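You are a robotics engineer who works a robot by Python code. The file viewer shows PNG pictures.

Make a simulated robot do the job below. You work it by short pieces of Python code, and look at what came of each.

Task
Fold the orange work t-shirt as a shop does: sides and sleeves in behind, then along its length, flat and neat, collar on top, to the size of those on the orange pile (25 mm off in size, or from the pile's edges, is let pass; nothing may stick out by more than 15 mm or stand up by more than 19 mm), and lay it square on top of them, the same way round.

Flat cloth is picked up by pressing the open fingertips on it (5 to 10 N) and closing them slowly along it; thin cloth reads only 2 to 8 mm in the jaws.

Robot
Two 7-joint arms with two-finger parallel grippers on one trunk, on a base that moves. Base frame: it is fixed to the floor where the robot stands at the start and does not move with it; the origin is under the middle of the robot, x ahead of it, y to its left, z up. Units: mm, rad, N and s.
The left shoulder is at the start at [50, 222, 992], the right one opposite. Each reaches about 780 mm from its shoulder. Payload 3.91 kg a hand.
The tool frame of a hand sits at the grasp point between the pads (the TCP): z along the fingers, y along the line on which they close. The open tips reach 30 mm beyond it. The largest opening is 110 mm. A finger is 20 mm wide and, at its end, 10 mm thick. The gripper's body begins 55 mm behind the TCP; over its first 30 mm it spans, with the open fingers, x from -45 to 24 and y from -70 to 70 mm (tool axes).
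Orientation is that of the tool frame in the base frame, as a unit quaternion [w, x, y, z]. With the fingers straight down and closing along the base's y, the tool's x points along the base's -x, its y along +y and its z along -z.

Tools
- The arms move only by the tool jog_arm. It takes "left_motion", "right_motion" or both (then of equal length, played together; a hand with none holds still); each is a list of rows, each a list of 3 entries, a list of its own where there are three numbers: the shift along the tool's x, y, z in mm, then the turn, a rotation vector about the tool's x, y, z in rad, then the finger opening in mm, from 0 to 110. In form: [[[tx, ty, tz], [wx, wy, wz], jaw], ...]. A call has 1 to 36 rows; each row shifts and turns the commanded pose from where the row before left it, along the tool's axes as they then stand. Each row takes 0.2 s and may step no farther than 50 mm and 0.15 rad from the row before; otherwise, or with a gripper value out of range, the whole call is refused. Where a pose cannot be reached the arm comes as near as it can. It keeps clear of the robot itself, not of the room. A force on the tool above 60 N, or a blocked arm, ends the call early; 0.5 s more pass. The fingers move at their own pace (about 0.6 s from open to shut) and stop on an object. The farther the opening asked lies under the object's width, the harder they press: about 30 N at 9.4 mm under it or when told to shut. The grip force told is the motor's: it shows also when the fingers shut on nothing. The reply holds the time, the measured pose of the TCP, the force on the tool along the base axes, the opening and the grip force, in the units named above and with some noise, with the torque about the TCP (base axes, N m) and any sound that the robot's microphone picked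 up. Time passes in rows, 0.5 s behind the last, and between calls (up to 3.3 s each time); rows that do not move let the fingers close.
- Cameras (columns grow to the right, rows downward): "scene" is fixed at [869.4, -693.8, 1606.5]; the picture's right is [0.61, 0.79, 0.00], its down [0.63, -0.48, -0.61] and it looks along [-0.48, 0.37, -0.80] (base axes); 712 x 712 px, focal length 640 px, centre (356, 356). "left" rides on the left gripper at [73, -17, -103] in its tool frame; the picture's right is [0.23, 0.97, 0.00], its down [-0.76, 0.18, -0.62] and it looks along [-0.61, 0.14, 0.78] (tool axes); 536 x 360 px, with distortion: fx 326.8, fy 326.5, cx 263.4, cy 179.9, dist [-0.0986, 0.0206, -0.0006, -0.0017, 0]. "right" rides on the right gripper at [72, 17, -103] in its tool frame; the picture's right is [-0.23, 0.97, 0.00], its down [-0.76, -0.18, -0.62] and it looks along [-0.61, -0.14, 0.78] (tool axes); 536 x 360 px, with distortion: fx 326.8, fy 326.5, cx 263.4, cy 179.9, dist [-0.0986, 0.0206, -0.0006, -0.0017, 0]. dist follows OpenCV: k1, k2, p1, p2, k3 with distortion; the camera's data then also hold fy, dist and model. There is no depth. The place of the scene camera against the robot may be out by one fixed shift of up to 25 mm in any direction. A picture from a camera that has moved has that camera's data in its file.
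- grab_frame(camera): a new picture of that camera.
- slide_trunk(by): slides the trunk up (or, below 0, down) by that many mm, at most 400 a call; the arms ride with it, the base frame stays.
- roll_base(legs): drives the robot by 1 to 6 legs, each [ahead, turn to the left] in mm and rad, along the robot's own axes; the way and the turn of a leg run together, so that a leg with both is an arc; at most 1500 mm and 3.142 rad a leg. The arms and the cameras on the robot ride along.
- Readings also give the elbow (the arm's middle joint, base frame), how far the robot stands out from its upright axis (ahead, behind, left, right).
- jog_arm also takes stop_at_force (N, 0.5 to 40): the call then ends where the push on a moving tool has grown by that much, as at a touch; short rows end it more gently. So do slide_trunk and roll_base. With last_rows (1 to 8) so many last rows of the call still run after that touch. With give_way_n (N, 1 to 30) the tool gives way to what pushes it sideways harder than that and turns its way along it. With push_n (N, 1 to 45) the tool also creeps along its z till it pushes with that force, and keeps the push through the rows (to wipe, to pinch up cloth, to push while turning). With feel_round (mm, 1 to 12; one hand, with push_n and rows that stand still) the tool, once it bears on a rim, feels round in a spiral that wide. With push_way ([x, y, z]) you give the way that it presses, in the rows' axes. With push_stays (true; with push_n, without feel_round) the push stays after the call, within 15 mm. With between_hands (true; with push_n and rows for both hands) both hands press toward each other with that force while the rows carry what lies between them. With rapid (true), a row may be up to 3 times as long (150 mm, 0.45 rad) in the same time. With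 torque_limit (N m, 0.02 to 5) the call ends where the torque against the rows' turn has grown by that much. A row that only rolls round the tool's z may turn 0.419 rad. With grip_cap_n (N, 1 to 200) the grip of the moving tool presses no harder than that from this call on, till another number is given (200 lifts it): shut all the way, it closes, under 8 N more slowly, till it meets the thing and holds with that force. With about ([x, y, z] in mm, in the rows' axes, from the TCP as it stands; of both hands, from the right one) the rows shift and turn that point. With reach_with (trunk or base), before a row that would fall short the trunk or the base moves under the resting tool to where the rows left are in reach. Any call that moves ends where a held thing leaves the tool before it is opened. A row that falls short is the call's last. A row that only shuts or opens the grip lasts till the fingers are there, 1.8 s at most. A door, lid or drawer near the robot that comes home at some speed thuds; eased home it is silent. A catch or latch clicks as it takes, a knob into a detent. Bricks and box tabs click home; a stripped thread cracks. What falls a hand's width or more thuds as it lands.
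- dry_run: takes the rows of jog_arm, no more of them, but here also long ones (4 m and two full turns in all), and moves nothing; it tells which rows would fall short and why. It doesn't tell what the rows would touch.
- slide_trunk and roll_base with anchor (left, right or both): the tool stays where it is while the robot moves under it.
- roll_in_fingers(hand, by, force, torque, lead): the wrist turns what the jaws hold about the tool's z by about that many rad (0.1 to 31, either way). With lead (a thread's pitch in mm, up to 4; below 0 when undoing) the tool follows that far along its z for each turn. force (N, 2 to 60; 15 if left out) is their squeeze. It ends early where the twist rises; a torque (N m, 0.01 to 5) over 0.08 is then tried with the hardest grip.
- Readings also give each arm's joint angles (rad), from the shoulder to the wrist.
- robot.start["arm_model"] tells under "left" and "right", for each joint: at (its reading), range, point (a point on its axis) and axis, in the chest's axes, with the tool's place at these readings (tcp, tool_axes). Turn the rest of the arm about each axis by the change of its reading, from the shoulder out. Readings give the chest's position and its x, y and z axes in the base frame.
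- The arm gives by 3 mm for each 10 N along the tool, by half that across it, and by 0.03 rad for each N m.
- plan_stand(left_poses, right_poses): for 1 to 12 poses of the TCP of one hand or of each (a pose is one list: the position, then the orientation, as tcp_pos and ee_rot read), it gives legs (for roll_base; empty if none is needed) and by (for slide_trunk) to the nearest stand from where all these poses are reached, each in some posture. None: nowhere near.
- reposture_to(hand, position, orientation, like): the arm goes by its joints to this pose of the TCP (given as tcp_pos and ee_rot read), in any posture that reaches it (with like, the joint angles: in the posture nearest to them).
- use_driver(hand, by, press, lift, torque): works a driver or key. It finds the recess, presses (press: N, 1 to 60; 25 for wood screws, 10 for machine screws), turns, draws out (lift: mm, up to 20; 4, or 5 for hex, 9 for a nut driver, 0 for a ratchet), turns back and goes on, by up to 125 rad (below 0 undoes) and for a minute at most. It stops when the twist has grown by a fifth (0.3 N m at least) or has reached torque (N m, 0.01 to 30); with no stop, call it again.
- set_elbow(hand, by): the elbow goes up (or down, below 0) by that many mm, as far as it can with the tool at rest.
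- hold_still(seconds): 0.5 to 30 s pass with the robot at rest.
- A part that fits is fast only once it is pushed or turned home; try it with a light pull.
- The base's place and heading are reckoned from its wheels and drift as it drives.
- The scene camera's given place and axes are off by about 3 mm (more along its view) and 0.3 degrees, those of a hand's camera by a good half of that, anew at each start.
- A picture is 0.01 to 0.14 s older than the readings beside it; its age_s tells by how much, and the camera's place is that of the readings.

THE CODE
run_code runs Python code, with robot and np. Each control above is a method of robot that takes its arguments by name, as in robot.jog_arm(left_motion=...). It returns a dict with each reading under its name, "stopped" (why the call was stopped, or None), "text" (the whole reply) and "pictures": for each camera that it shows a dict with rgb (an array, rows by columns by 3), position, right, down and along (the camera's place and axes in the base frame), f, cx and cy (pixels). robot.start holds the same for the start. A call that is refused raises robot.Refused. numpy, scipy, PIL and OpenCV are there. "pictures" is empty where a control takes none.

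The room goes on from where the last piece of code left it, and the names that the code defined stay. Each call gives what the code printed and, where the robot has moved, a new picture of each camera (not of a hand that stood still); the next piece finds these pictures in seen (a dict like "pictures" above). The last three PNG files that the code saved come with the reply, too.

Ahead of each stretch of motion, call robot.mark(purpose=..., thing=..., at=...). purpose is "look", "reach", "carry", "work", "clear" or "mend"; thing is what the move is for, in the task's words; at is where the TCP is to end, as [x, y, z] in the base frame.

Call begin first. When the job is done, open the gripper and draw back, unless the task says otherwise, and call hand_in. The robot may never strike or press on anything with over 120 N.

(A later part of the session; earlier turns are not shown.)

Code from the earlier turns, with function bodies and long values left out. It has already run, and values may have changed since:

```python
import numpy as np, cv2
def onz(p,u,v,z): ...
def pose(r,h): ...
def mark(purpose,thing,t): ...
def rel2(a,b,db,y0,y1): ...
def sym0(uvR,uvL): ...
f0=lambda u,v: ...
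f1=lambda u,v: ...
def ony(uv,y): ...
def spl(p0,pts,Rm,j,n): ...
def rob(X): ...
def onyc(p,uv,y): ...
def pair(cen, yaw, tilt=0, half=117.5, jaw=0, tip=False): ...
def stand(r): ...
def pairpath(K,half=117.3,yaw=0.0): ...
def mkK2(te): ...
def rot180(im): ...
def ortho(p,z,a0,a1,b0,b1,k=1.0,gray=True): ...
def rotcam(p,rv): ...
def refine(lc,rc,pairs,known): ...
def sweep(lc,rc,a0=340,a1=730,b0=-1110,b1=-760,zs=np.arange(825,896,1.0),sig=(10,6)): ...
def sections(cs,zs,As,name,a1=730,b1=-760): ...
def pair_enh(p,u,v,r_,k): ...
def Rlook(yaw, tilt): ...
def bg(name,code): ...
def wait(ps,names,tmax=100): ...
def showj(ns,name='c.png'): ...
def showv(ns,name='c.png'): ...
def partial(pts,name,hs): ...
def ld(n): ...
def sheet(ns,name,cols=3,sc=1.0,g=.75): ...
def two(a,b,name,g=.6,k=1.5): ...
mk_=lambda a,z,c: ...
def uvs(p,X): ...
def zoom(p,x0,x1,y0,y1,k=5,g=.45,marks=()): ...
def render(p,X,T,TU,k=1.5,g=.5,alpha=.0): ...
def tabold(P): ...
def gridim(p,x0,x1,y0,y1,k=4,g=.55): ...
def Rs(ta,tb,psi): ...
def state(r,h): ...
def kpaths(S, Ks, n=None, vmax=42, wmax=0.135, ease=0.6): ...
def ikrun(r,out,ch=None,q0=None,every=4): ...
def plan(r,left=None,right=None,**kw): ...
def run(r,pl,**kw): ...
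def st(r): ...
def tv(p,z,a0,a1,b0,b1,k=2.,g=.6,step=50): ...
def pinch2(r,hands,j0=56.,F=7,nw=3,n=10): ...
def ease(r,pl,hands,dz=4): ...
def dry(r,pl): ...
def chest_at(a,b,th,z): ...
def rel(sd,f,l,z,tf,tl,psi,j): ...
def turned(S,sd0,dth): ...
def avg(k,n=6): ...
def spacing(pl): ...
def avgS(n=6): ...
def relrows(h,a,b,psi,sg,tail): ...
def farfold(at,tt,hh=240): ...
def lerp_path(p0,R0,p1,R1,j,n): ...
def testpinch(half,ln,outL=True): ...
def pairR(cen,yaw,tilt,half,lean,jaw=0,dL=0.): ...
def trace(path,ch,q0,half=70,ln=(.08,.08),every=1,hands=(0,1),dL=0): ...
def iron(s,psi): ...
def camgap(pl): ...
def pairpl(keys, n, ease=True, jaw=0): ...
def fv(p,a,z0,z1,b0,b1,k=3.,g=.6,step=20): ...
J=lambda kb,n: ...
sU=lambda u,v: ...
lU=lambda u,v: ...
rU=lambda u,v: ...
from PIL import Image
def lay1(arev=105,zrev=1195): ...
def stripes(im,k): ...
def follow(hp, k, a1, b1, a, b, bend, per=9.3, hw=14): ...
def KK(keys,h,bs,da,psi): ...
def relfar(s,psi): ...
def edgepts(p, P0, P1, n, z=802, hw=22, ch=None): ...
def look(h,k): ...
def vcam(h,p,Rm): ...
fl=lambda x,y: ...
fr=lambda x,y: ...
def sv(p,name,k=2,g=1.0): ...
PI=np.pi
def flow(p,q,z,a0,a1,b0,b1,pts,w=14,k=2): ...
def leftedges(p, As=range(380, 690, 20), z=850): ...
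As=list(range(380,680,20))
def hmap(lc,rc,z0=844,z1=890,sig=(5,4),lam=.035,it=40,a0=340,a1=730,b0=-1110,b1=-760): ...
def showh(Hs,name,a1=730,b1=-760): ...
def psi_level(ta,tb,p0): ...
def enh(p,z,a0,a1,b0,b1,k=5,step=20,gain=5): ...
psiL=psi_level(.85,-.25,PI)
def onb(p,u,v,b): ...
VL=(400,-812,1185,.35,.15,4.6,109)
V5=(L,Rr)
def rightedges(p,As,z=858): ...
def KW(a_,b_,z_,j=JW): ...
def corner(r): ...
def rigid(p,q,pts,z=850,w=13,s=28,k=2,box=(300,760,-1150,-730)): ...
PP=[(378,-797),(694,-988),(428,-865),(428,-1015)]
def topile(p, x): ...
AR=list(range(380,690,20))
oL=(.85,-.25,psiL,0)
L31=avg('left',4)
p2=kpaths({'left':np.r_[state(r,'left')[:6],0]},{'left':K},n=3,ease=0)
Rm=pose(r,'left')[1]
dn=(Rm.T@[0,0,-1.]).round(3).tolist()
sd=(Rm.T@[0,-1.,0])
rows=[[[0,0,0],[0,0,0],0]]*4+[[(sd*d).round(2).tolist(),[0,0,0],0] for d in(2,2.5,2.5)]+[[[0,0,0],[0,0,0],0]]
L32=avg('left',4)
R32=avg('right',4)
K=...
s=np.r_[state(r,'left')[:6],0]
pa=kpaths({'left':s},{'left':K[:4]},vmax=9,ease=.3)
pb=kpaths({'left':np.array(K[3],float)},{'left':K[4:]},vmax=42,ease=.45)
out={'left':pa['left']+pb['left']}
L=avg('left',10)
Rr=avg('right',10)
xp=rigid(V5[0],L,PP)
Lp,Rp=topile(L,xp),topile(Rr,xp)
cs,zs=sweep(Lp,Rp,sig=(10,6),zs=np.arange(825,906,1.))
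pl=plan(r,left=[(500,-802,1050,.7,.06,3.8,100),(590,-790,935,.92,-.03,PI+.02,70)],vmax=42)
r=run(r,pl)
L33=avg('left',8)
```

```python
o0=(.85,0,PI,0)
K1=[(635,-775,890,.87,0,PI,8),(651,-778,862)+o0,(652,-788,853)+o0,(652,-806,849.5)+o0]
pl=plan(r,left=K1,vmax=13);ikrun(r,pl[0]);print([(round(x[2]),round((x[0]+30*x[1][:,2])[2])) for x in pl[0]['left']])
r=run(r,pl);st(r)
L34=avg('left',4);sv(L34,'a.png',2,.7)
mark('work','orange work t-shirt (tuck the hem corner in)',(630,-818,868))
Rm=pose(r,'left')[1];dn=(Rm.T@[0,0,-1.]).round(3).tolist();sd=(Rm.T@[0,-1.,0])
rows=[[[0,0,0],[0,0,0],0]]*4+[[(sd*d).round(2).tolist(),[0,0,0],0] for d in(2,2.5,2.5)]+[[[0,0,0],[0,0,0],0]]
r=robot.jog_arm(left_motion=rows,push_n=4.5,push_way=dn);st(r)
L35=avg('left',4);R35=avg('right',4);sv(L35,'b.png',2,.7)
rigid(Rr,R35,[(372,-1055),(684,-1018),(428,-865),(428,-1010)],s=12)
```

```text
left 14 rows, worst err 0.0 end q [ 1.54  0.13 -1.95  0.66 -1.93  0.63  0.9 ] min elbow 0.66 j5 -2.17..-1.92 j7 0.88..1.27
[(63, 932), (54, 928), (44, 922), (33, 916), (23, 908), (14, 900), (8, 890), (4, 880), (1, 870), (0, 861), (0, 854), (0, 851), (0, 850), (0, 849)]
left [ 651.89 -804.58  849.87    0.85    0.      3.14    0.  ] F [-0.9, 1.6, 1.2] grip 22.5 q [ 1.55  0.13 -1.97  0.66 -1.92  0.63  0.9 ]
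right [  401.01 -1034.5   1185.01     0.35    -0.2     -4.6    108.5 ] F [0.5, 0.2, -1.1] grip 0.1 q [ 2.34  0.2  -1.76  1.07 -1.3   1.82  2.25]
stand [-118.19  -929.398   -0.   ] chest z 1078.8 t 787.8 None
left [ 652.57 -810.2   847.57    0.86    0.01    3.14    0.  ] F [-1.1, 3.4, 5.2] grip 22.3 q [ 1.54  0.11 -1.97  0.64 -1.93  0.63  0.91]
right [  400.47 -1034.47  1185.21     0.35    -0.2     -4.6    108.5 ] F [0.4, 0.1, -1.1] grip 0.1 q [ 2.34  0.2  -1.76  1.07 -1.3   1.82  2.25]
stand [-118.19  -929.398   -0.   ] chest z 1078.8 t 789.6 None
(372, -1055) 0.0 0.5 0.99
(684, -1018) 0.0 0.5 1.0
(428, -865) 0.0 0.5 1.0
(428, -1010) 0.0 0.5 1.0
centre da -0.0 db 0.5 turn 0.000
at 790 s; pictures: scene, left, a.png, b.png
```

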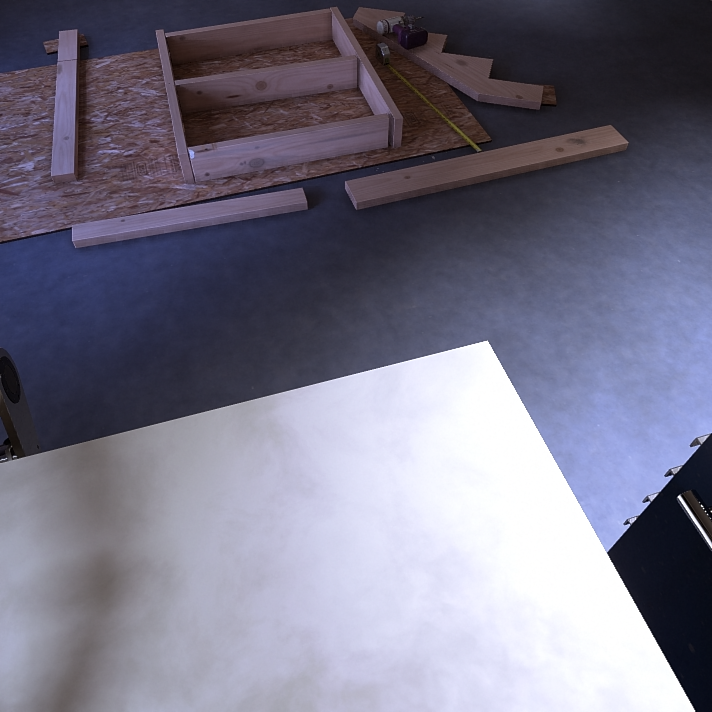

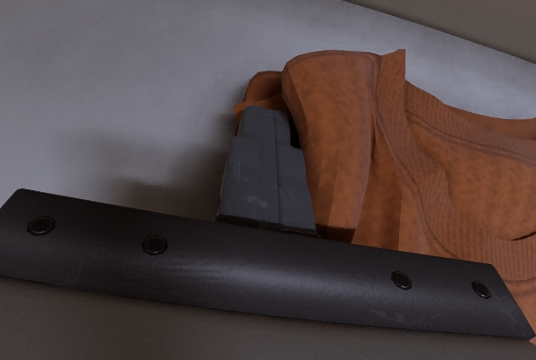

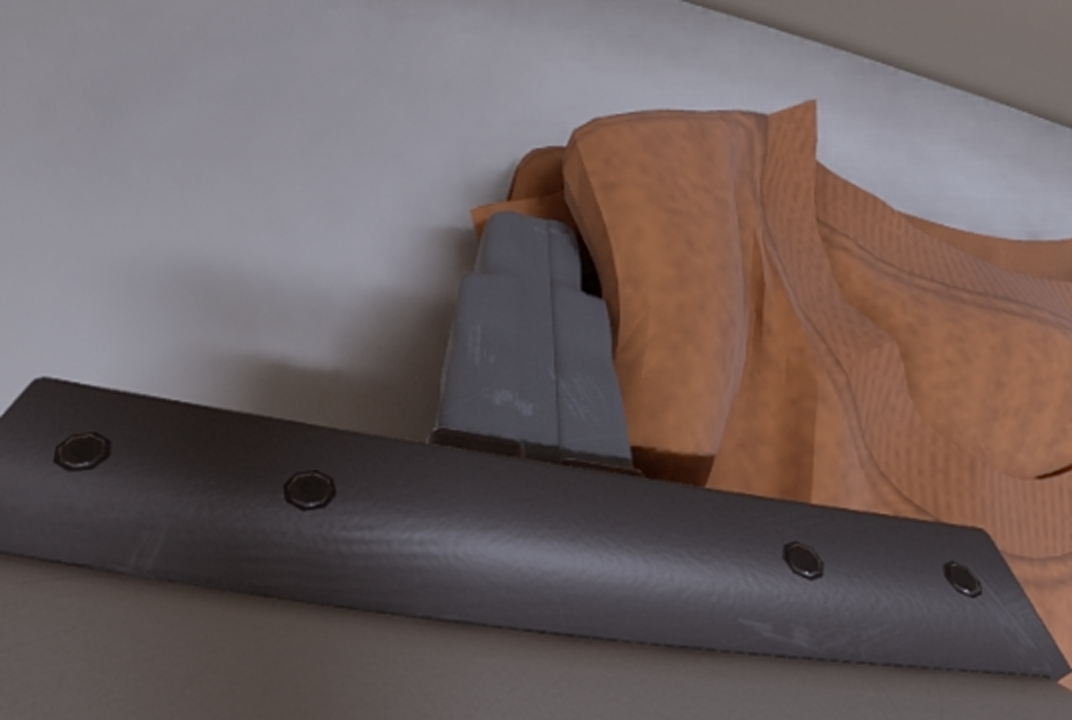

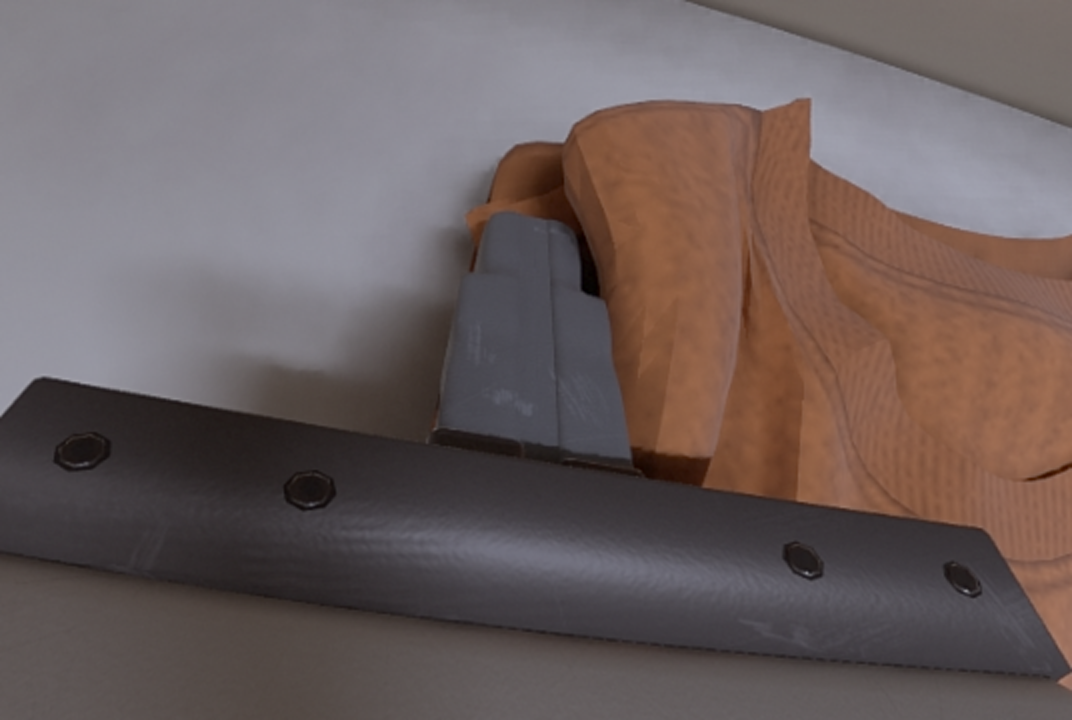

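```python
Rm=pose(r,'left')[1];dn=(Rm.T@[0,0,-1.]).round(3).tolist();sd=(Rm.T@[0,-1.,0])
rows=[[[0,0,0],[0,0,0],0]]+[[(sd*d).round(2).tolist(),[0,0,0],0] for d in(2,3,3,3,3)]+[[[0,0,0],[0,0,0],0]]
r=robot.jog_arm(left_motion=rows,push_n=4.5,push_way=dn);st(r)
L36=avg('left',4);R36=avg('right',4);sv(L36,'a.png',2,.7)
x=rigid(Rr,R36,[(372,-1055),(684,-1018),(428,-865),(428,-1010)],s=12)
s=np.r_[state(r,'left')[:6],0]
K=[(652,s[1]+2,854)+o0,(650,s[1]+14,860)+o0,(646,-796,874)+o0,(632,-800,905,.87,0,PI,30),(618,-818,922,.9,0,PI,85)]
pa=kpaths({'left':s},{'left':K},vmax=11,ease=.3);ikrun(r,pa)
mark('reach','orange work t-shirt (left roll of the top half)',(595,-818,941))
r=run(r,(pa,{'left':K}));st(r)
L37=avg('left',8);R37=avg('right',6)
Image.fromarray(tv(L37,850,560,720,-920,-750,k=5.5,g=.7,step=20)).save('b.png');print(L37['position'])
```

```text
left [ 652.17 -824.46  847.83    0.86    0.01    3.15    0.  ] F [0.2, 3.7, 6.1] grip 22.0 q [ 1.53  0.07 -1.96  0.61 -1.93  0.64  0.92]
right [  400.54 -1034.34  1185.31     0.35    -0.2     -4.6    108.5 ] F [0.4, 0.2, -1.1] grip 0.0 q [ 2.34  0.2  -1.76  1.07 -1.3   1.82  2.25]
stand [-118.19  -929.398   -0.   ] chest z 1078.8 t 791.5 None
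(372, -1055) 0.0 0.5 0.99
(684, -1018) 0.0 0.5 1.0
(428, -865) 0.0 0.5 1.0
(428, -1010) 0.0 0.5 1.0
centre da -0.0 db 0.5 turn 0.000
left 13 rows, worst err 0.0 end q [ 1.74  0.28 -1.99  1.08 -2.08  0.77  1.18] min elbow 0.62 j5 -2.08..-1.92 j7 0.89..1.18
left [ 618.58 -819.48  920.24    0.89   -0.      3.14   84.7 ] F [1.0, 0.1, -1.0] grip 0.0 q [ 1.73  0.27 -1.97  1.06 -2.07  0.78  1.16]
right [  401.01 -1034.5   1185.01     0.35    -0.2     -4.6    108.5 ] F [0.1, 0.1, -1.2] grip 0.1 q [ 2.34  0.2  -1.76  1.07 -1.3   1.82  2.25]
stand [-118.19  -929.398   -0.   ] chest z 1078.8 t 794.7 None
[ 559.97149523 -801.73402798 1059.2       ]
at 795 s; pictures: scene, left, a.png, b.png
```

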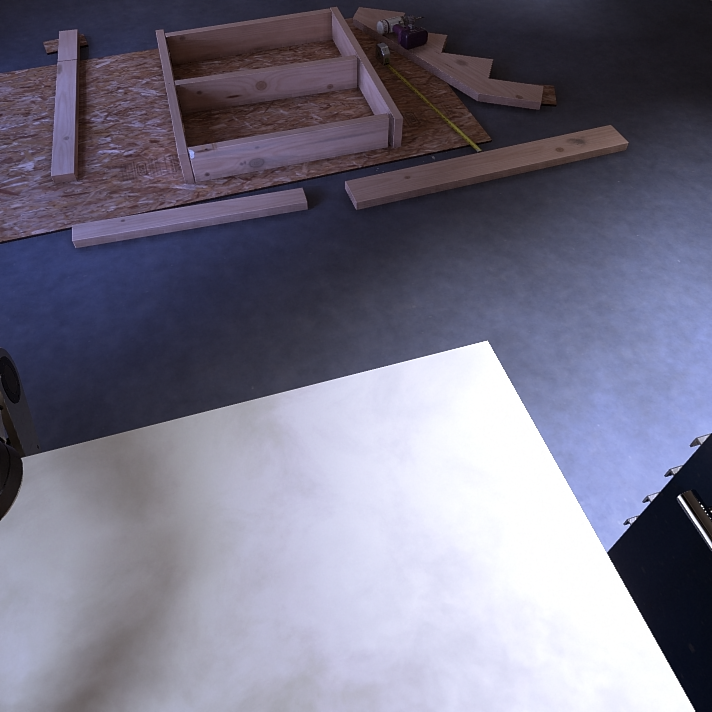

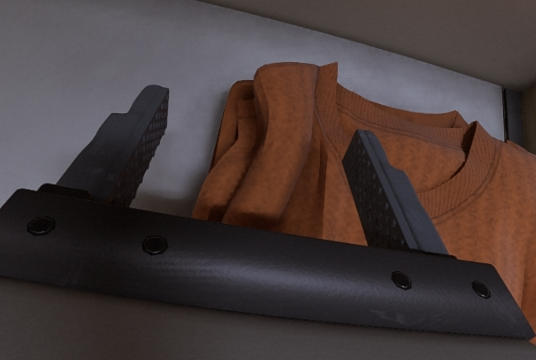

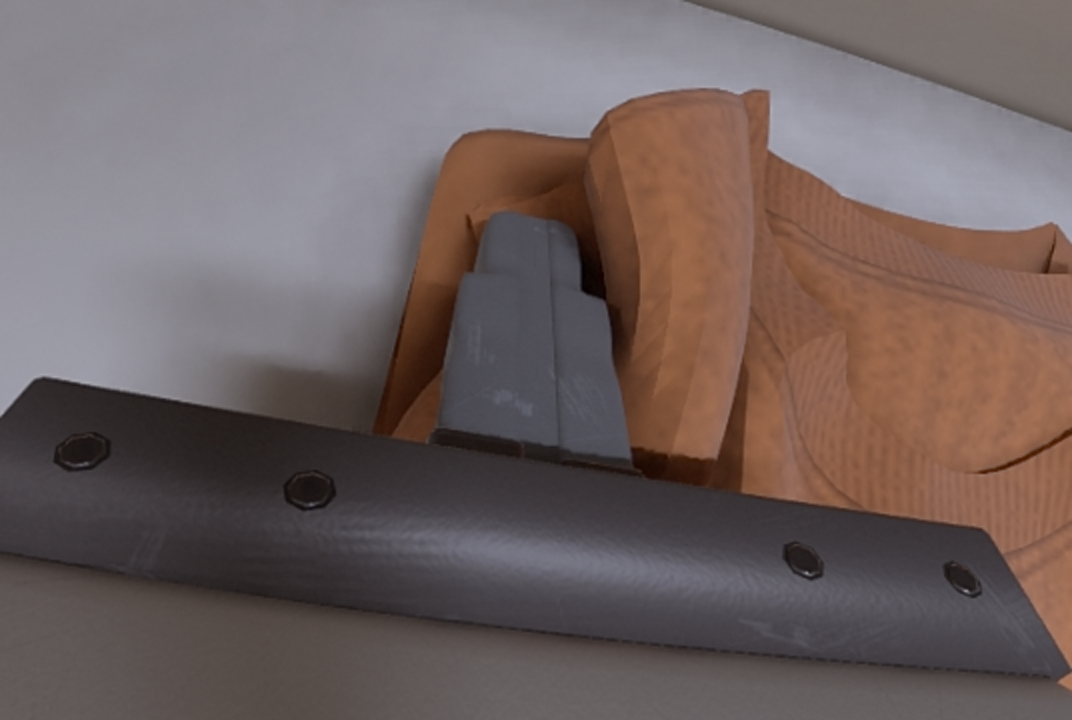

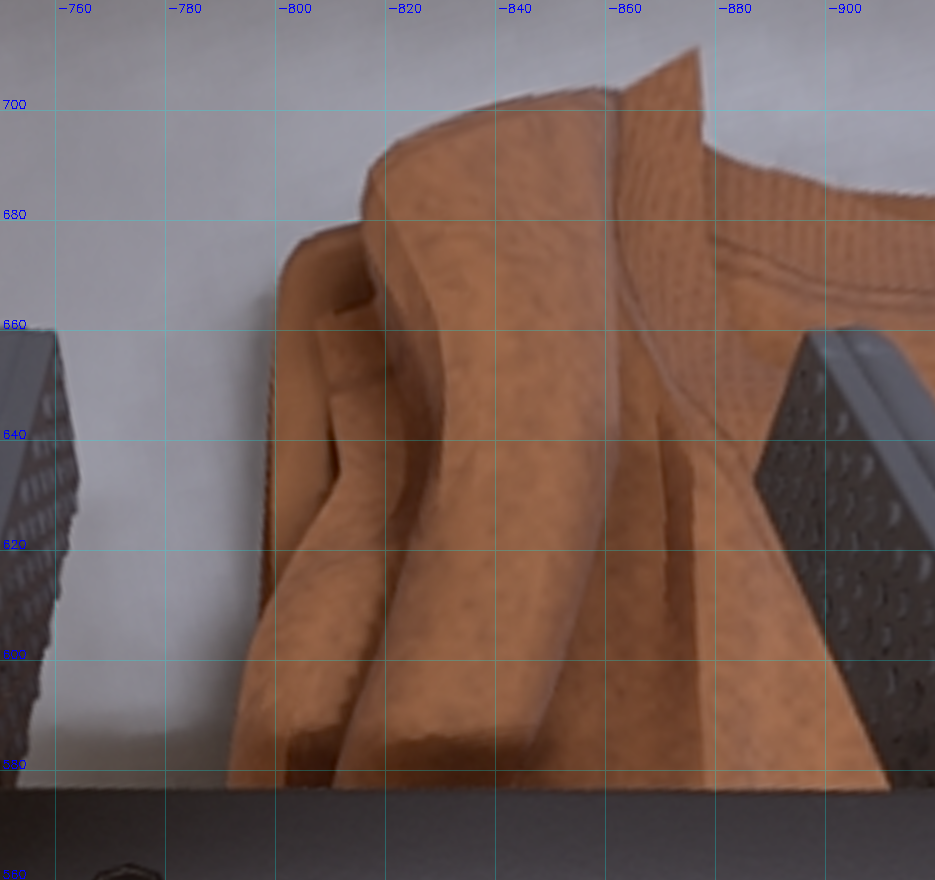

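```python
cs,zs=sweep(L37,R37,sig=(7,4),zs=np.arange(835,906,1.))
sections(cs,zs,[585,600,615,630,645,660,675,690],'a.png')
Image.fromarray(np.hstack([tv(p,z,560,730,-920,-770,k=3.4,g=.7,step=20) for z in(880,) for p in(L37,R37)]+[tv(R37,860,560,730,-920,-770,k=3.4,g=.7,step=20)])).save('b.png')
sv(L37,'c.png',2.5,.7)
```

```text
at 795 s; pictures: a.png, b.png, c.png
```

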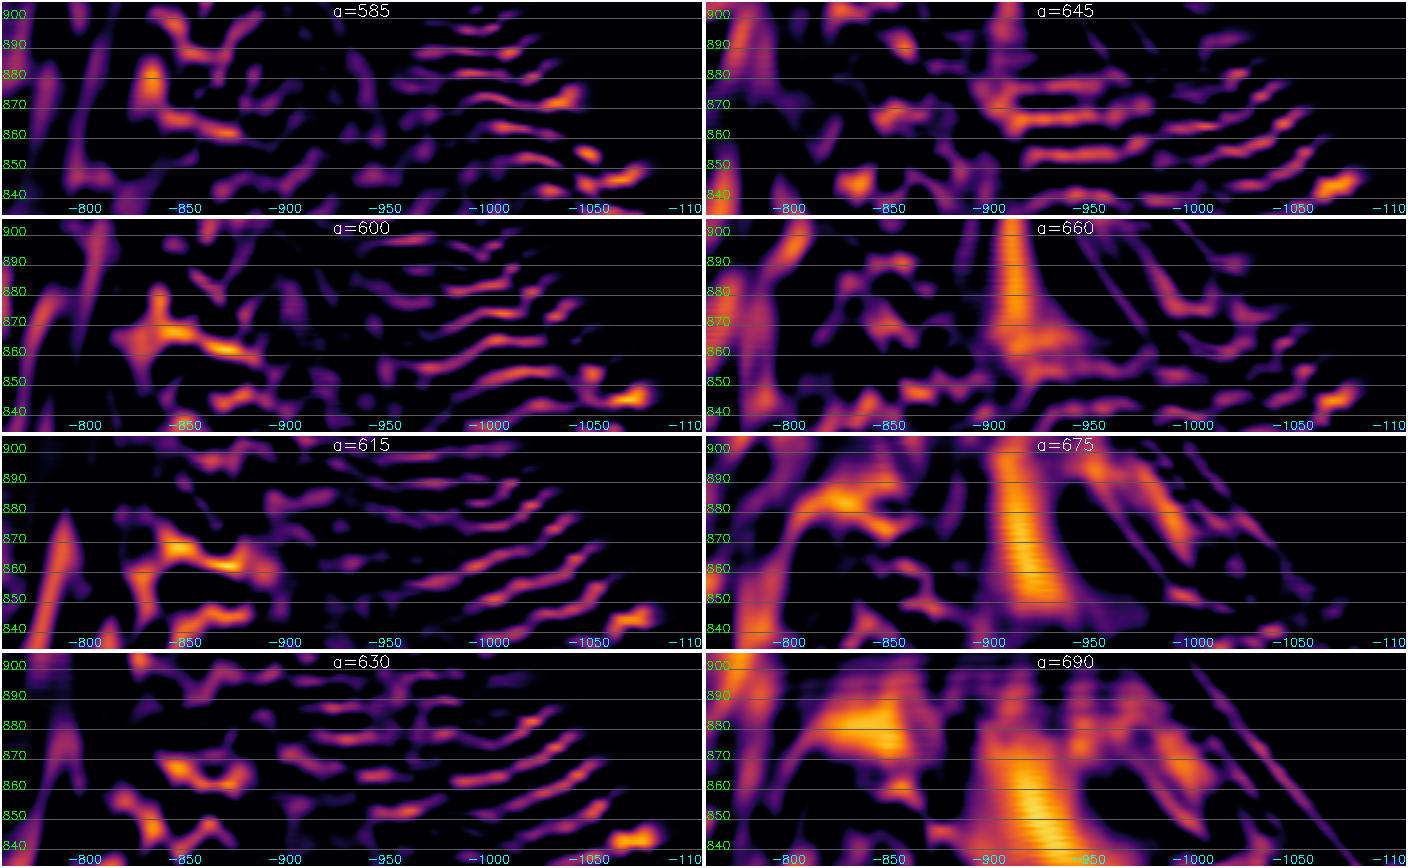

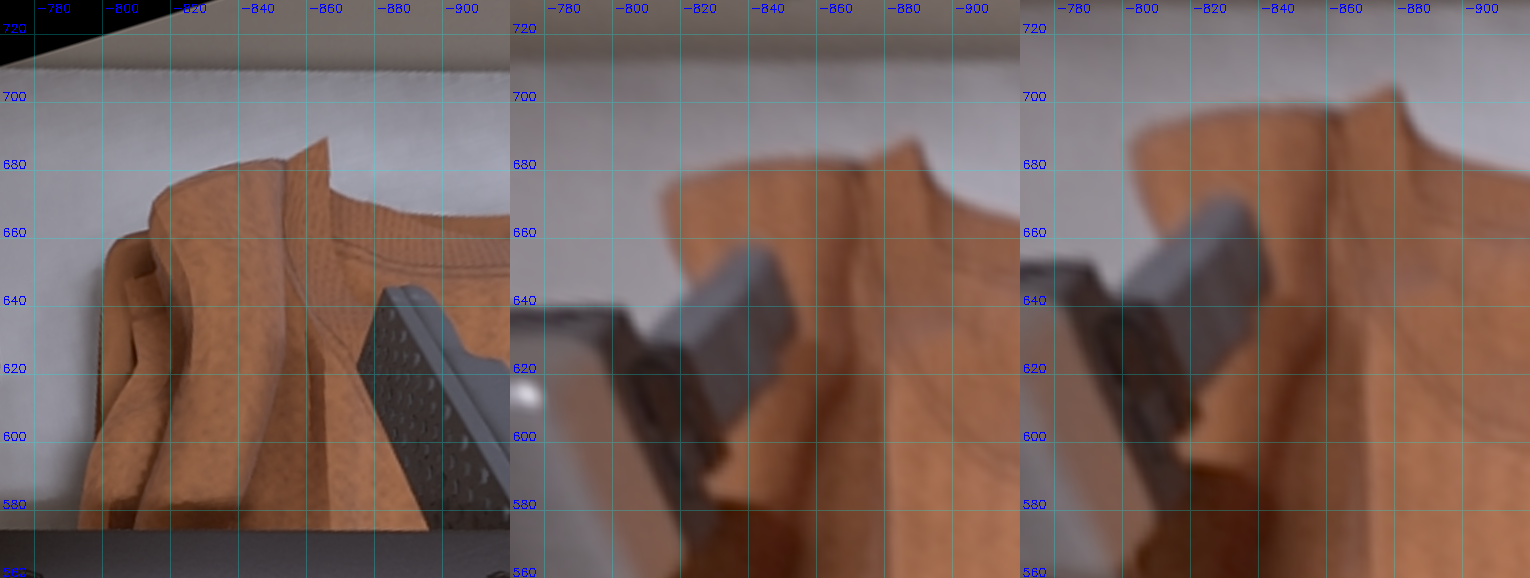

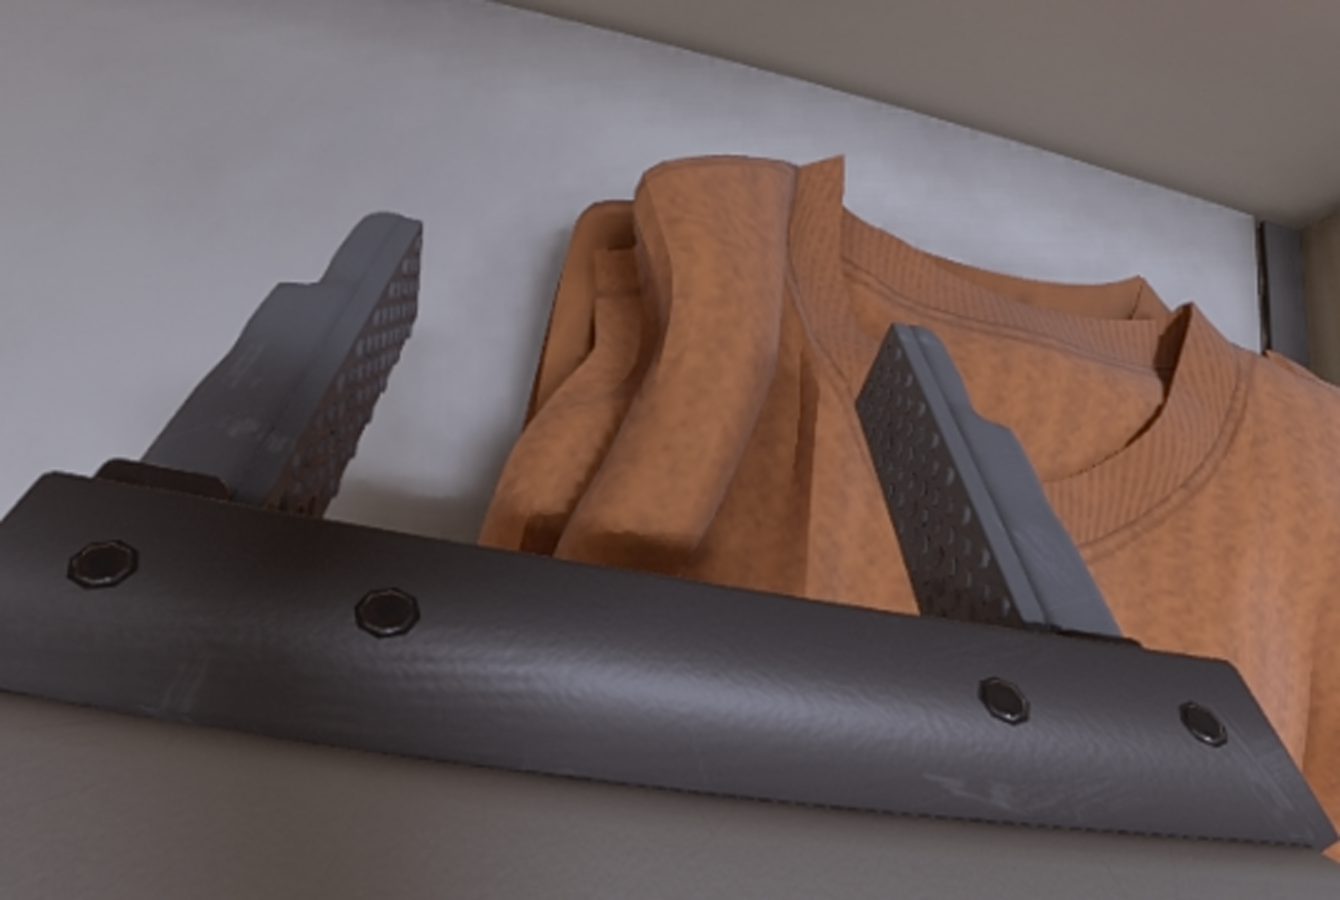

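```python
o1=(.85,0,PI)
pl=plan(r,left=[(634,-836,900)+o1+(56,),(641,-836,873)+o1+(54,)],vmax=13)
Rm=Rs(*o1)
for i,j in enumerate([48,42,36,30,24,18,12,6,0,0,0]):
    bc=-809-max(j,4)/2-min(i,8)*.25
    pl[0]['left'].append((np.array([641,bc,873-min(i,8)*.25])-30*Rm[:,2],Rm,float(j)))
ikrun(r,pl[0])
mark('mend','orange work t-shirt (smooth the left roll back out)',(618,-803,885))
r=run(r,pl,grip_cap_n=12);st(r)
L38=avg('left',6);R38=avg('right',6)
Image.fromarray(tv(L38,850,590,720,-920,-750,k=5,g=.7,step=20)).save('a.png')
Image.fromarray(np.hstack([tv(p,860,440,730,-1110,-750,k=2.2,g=.7,step=20) for p in(R37,R38)])).save('b.png')
```

```text
left 17 rows, worst err 0.0 end q [ 1.6   0.18 -1.96  0.8  -1.98  0.69  0.99] min elbow 0.75 j5 -2.04..-1.97 j7 0.99..1.12
left [ 641.16 -812.48  870.6     0.85   -0.01    3.13    5.8 ] F [-1.9, 0.4, 0.3] grip 13.2 q [ 1.6   0.18 -1.94  0.8  -1.99  0.69  0.98]
right [  401.04 -1034.6   1185.01     0.35    -0.2     -4.6    108.5 ] F [0.2, 0.0, -1.1] grip 0.1 q [ 2.34  0.2  -1.76  1.07 -1.3   1.82  2.25]
stand [-118.19  -929.398   -0.   ] chest z 1078.8 t 799.8 None
at 800 s; pictures: scene, left, a.png, b.png
```

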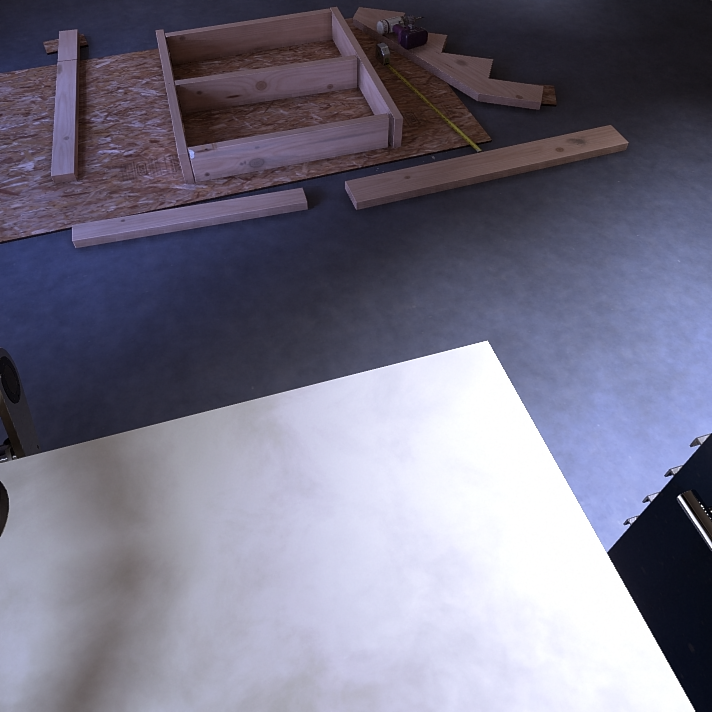

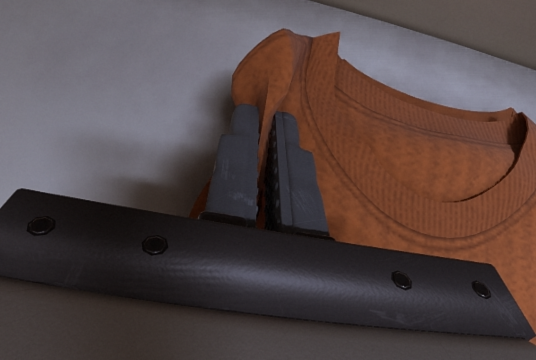

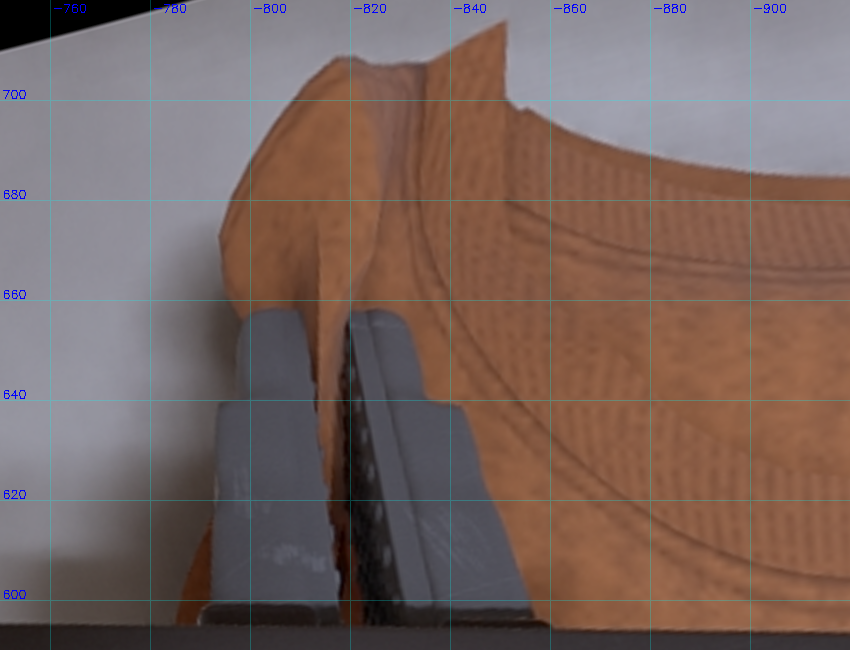

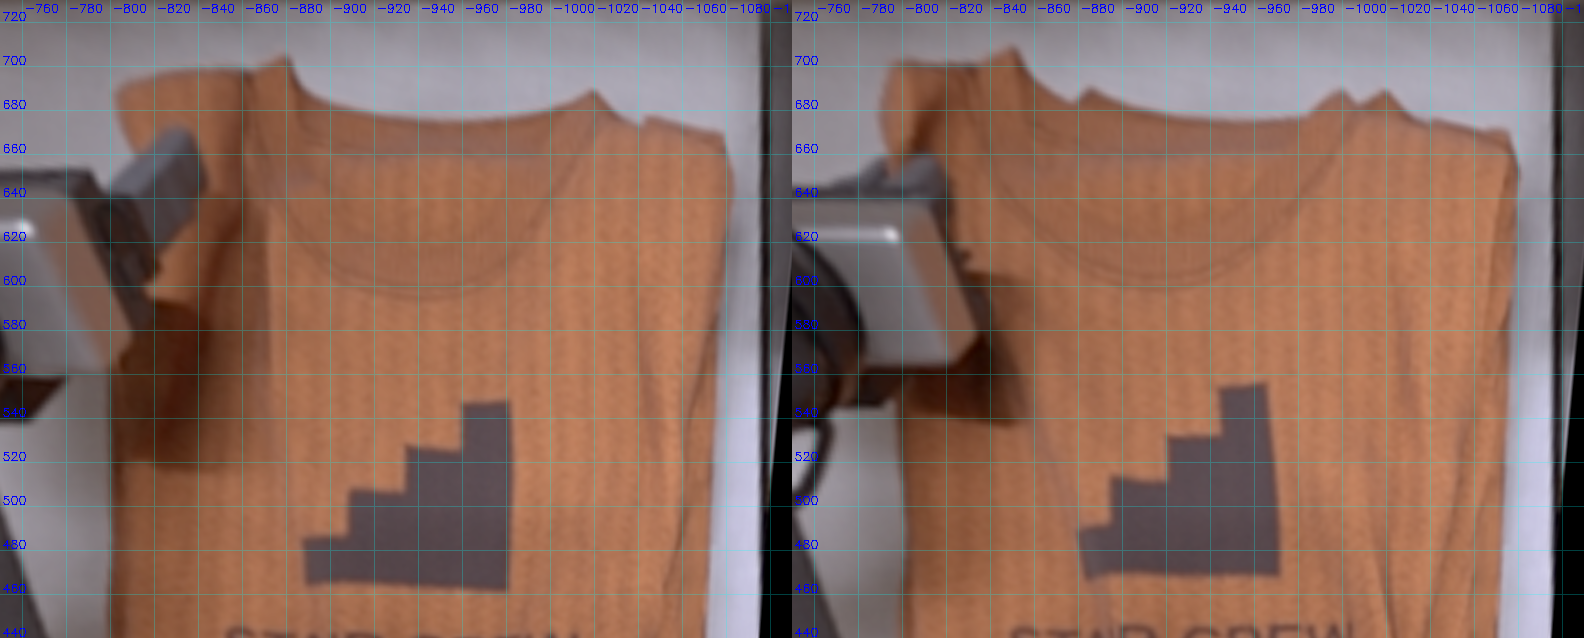

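```python
out=[]
for a_,b_,z_,j in[(641,-810,870,0),(641,-807,869,0),(641,-803,868,12),(641,-798,868,24),(641,-793,868,36),(640,-792,874,42),(637,-793,886,48),(630,-798,902,60),(620,-806,918,75)]:
    out.append((np.array([a_,b_,z_],float)-30*Rm[:,2],Rm,float(j)))
r=run(r,({'left':out},{'left':[(620,-806,918)+o1+(75,)]}),grip_cap_n=200);st(r)
L39=avg('left',8);R39=avg('right',6)
Image.fromarray(tv(L39,850,560,730,-920,-750,k=5,g=.7,step=20)).save('a.png')
Image.fromarray(np.hstack([tv(p,860,340,730,-1110,-750,k=2.2,g=.7,step=20) for p in(R37,R39)])).save('b.png')
sv(L39,'c.png',2,.7)
```

```text
left [ 618.83 -806.23  918.28    0.85    0.      3.14   75.1 ] F [-1.5, 0.6, 0.1] grip 0.0 q [ 1.74  0.29 -1.97  1.04 -1.99  0.78  1.08]
right [  400.85 -1034.66  1185.11     0.35    -0.2     -4.6    108.5 ] F [0.3, 0.1, -1.1] grip 0.0 q [ 2.34  0.2  -1.76  1.07 -1.3   1.82  2.25]
stand [-118.19  -929.398   -0.   ] chest z 1078.3 t 802.0 None
at 802 s; pictures: scene, left, a.png, b.png, c.png
```

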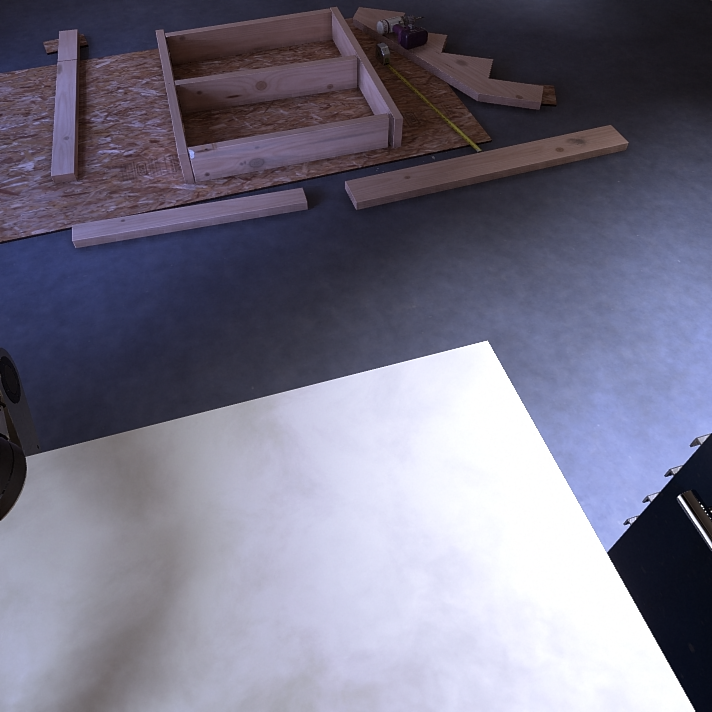

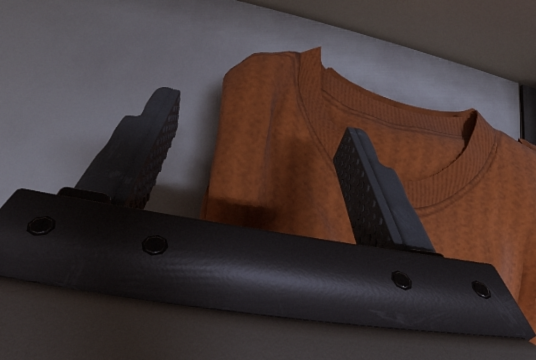

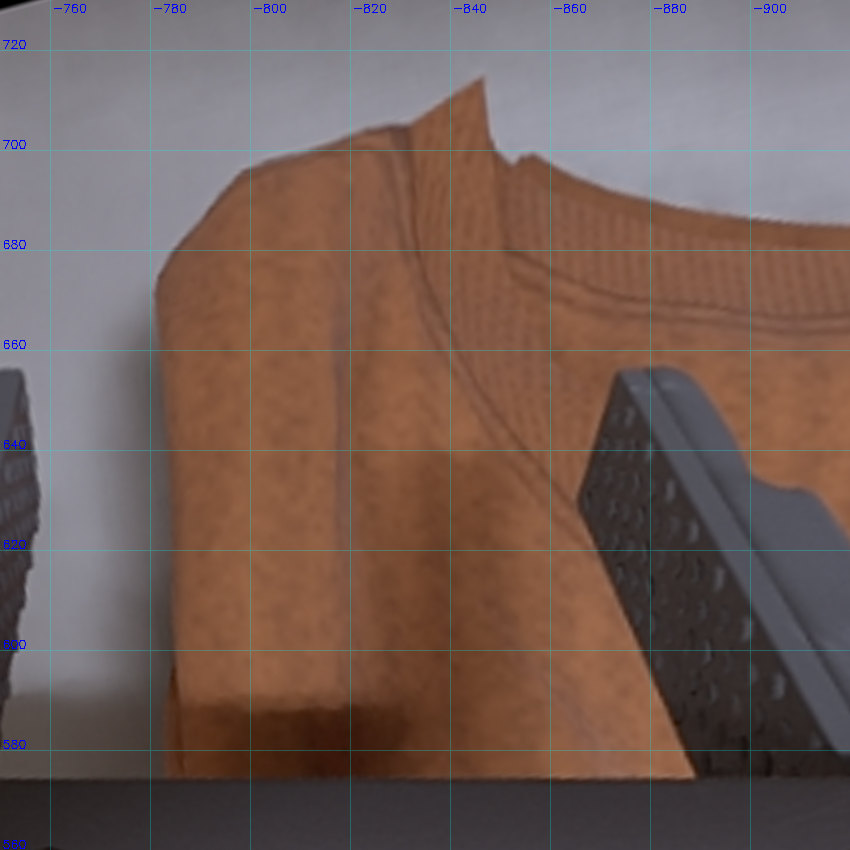

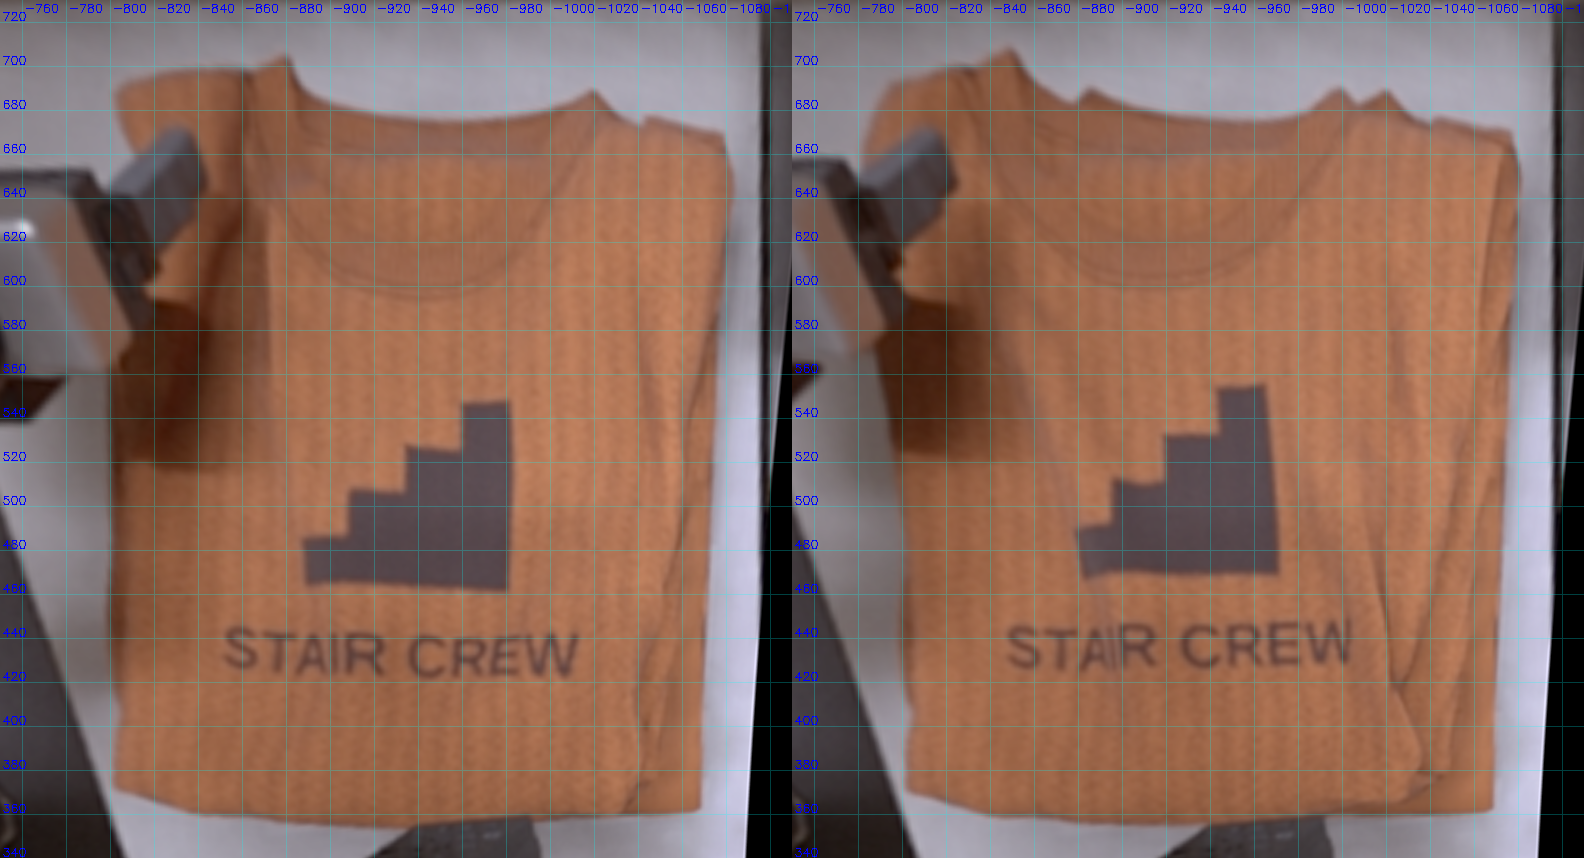

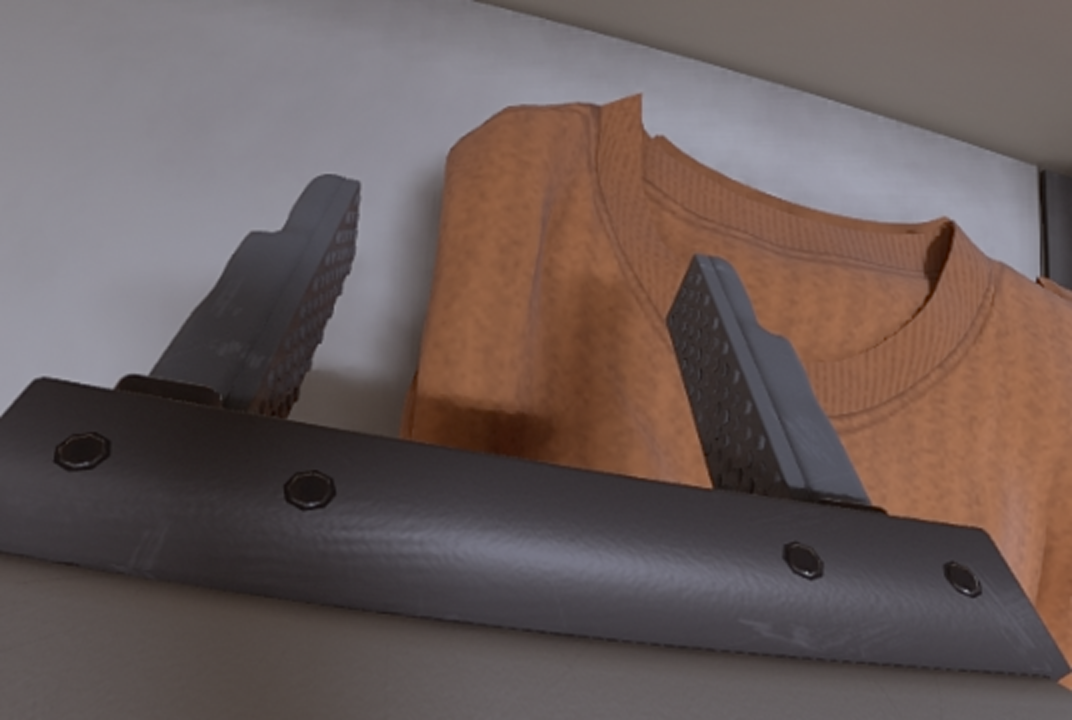

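```python
oR=(.7,0,-PI)
pl=plan(r,right=[(470,-1045,1060,.55,-.06,-3.7,80),(535,-1052,935)+oR+(50,)],vmax=42);ikrun(r,pl[0])
mark('mend','orange work t-shirt (draw the top panel back to the middle)',(541,-1060,882))
r=run(r,pl);st(r)
R40=avg('right',8);L40=avg('left',6)
Image.fromarray(tv(R40,860,490,680,-1120,-960,k=5,g=.8,step=20)).save('a.png');print(R40['position'])
```

```text
right 14 rows, worst err 0.0 end q [ 1.88  0.43 -1.97  1.42 -1.89  0.99  1.16] min elbow 1.09 j5 -1.89..-1.31 j7 1.16..2.21
left [ 619.08 -806.14  917.54    0.85    0.      3.14   75.1 ] F [-1.3, 0.8, -1.0] grip 0.1 q [ 1.74  0.28 -1.97  1.04 -1.99  0.78  1.08]
right [  534.32 -1052.1    934.04     0.7     -0.      -3.14    50.5 ] F [-0.1, 0.7, -1.1] grip 0.1 q [ 1.87  0.44 -1.95  1.42 -1.91  1.    1.16]
stand [-118.19  -929.398   -0.   ] chest z 1079.2 t 805.3 None
[  505.14368646 -1068.41269489  1083.6       ]
at 805 s; pictures: scene, right, a.png
```

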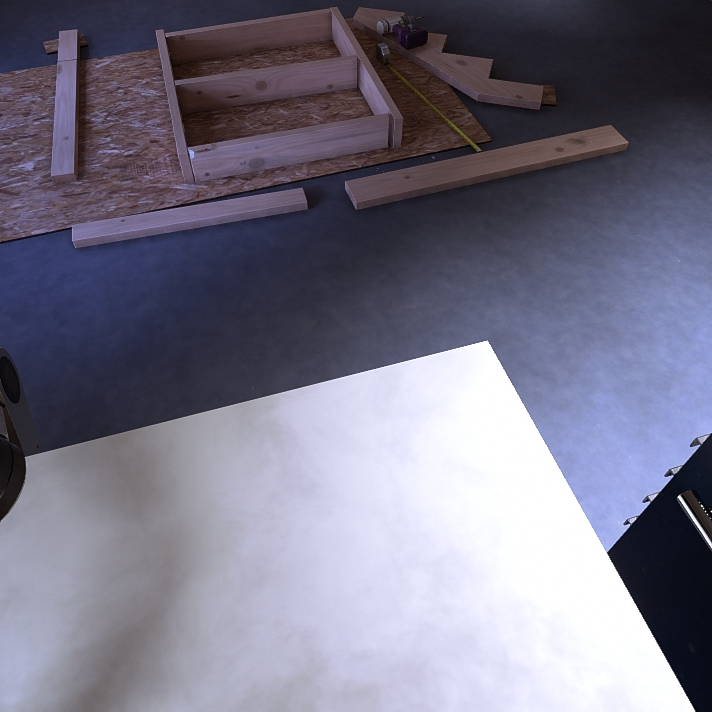

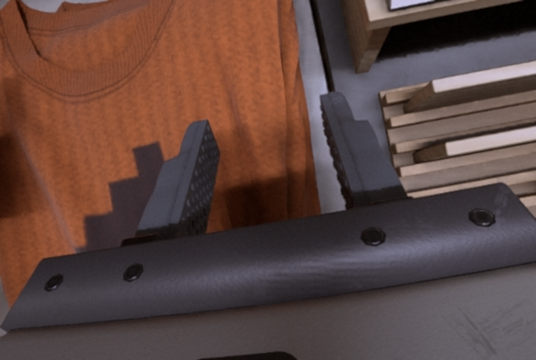

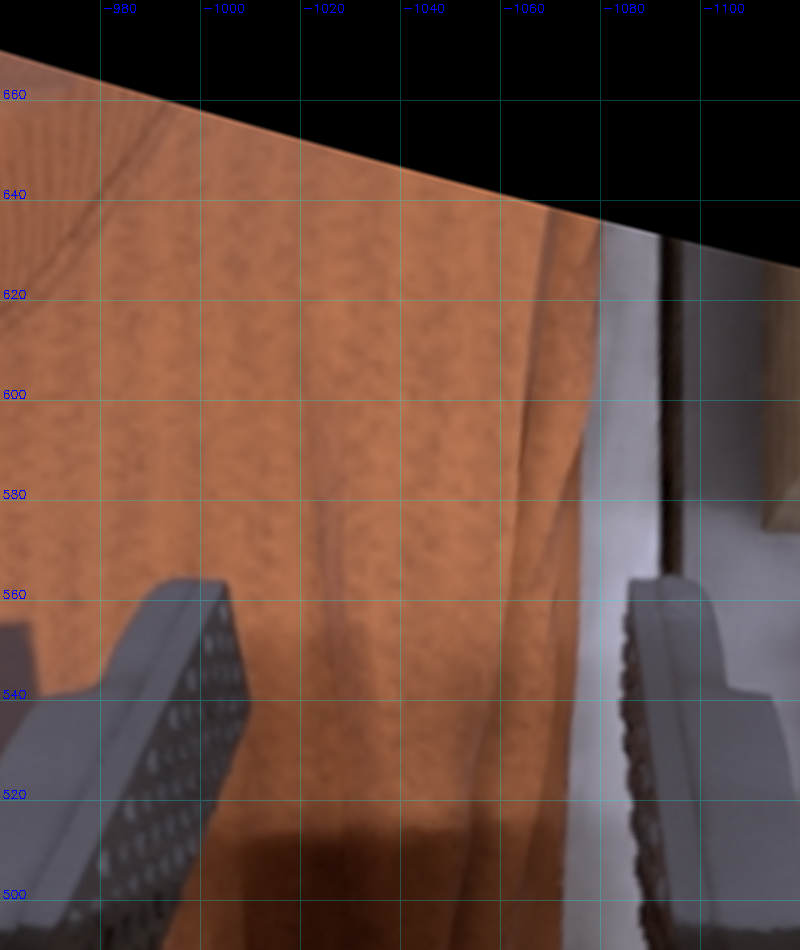

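```python
pl=plan(r,right=[(550,-1054,890)+oR+(38,),(556,-1054,858.5)+oR+(36,)],vmax=18)
Rm=Rs(*oR)
for j in[30,24,18,12,6,0,0,0]:
    pl[0]['right'].append((np.array([556,-1054,858.5])-30*Rm[:,2],Rm,float(j)))
for b_,z_ in[(-1056,859),(-1058.5,860),(-1061,860.5)]:
    pl[0]['right'].append((np.array([556,b_,z_])-30*Rm[:,2],Rm,0.))
ikrun(r,pl[0])
r=run(r,pl,grip_cap_n=12);st(r)
R41=avg('right',6);L41=avg('left',6)
Image.fromarray(np.hstack([tv(p,858,570,730,-960,-760,k=3.8,g=.7,step=20) for p in(L40,L41)])).save('a.png')
Image.fromarray(tv(R41,860,490,680,-1120,-900,k=4,g=.8,step=20)).save('b.png')
```

```text
right 17 rows, worst err 0.0 end q [ 1.72  0.39 -2.    1.29 -2.    0.86  1.18] min elbow 1.28 j5 -2.00..-1.92 j7 1.16..1.19
left [ 619.08 -806.14  917.54    0.85    0.      3.14   75.1 ] F [-1.4, 0.1, -2.1] grip 0.1 q [ 1.74  0.28 -1.97  1.04 -1.99  0.78  1.08]
right [  556.15 -1060.37   861.1      0.7      0.01    -3.14     2.6 ] F [-0.5, 2.4, -0.6] grip 12.7 q [ 1.73  0.39 -2.01  1.3  -1.99  0.85  1.18]
stand [-118.19  -929.398   -0.   ] chest z 1079.0 t 810.4 None
at 812 s; pictures: scene, right, a.png, b.png
```

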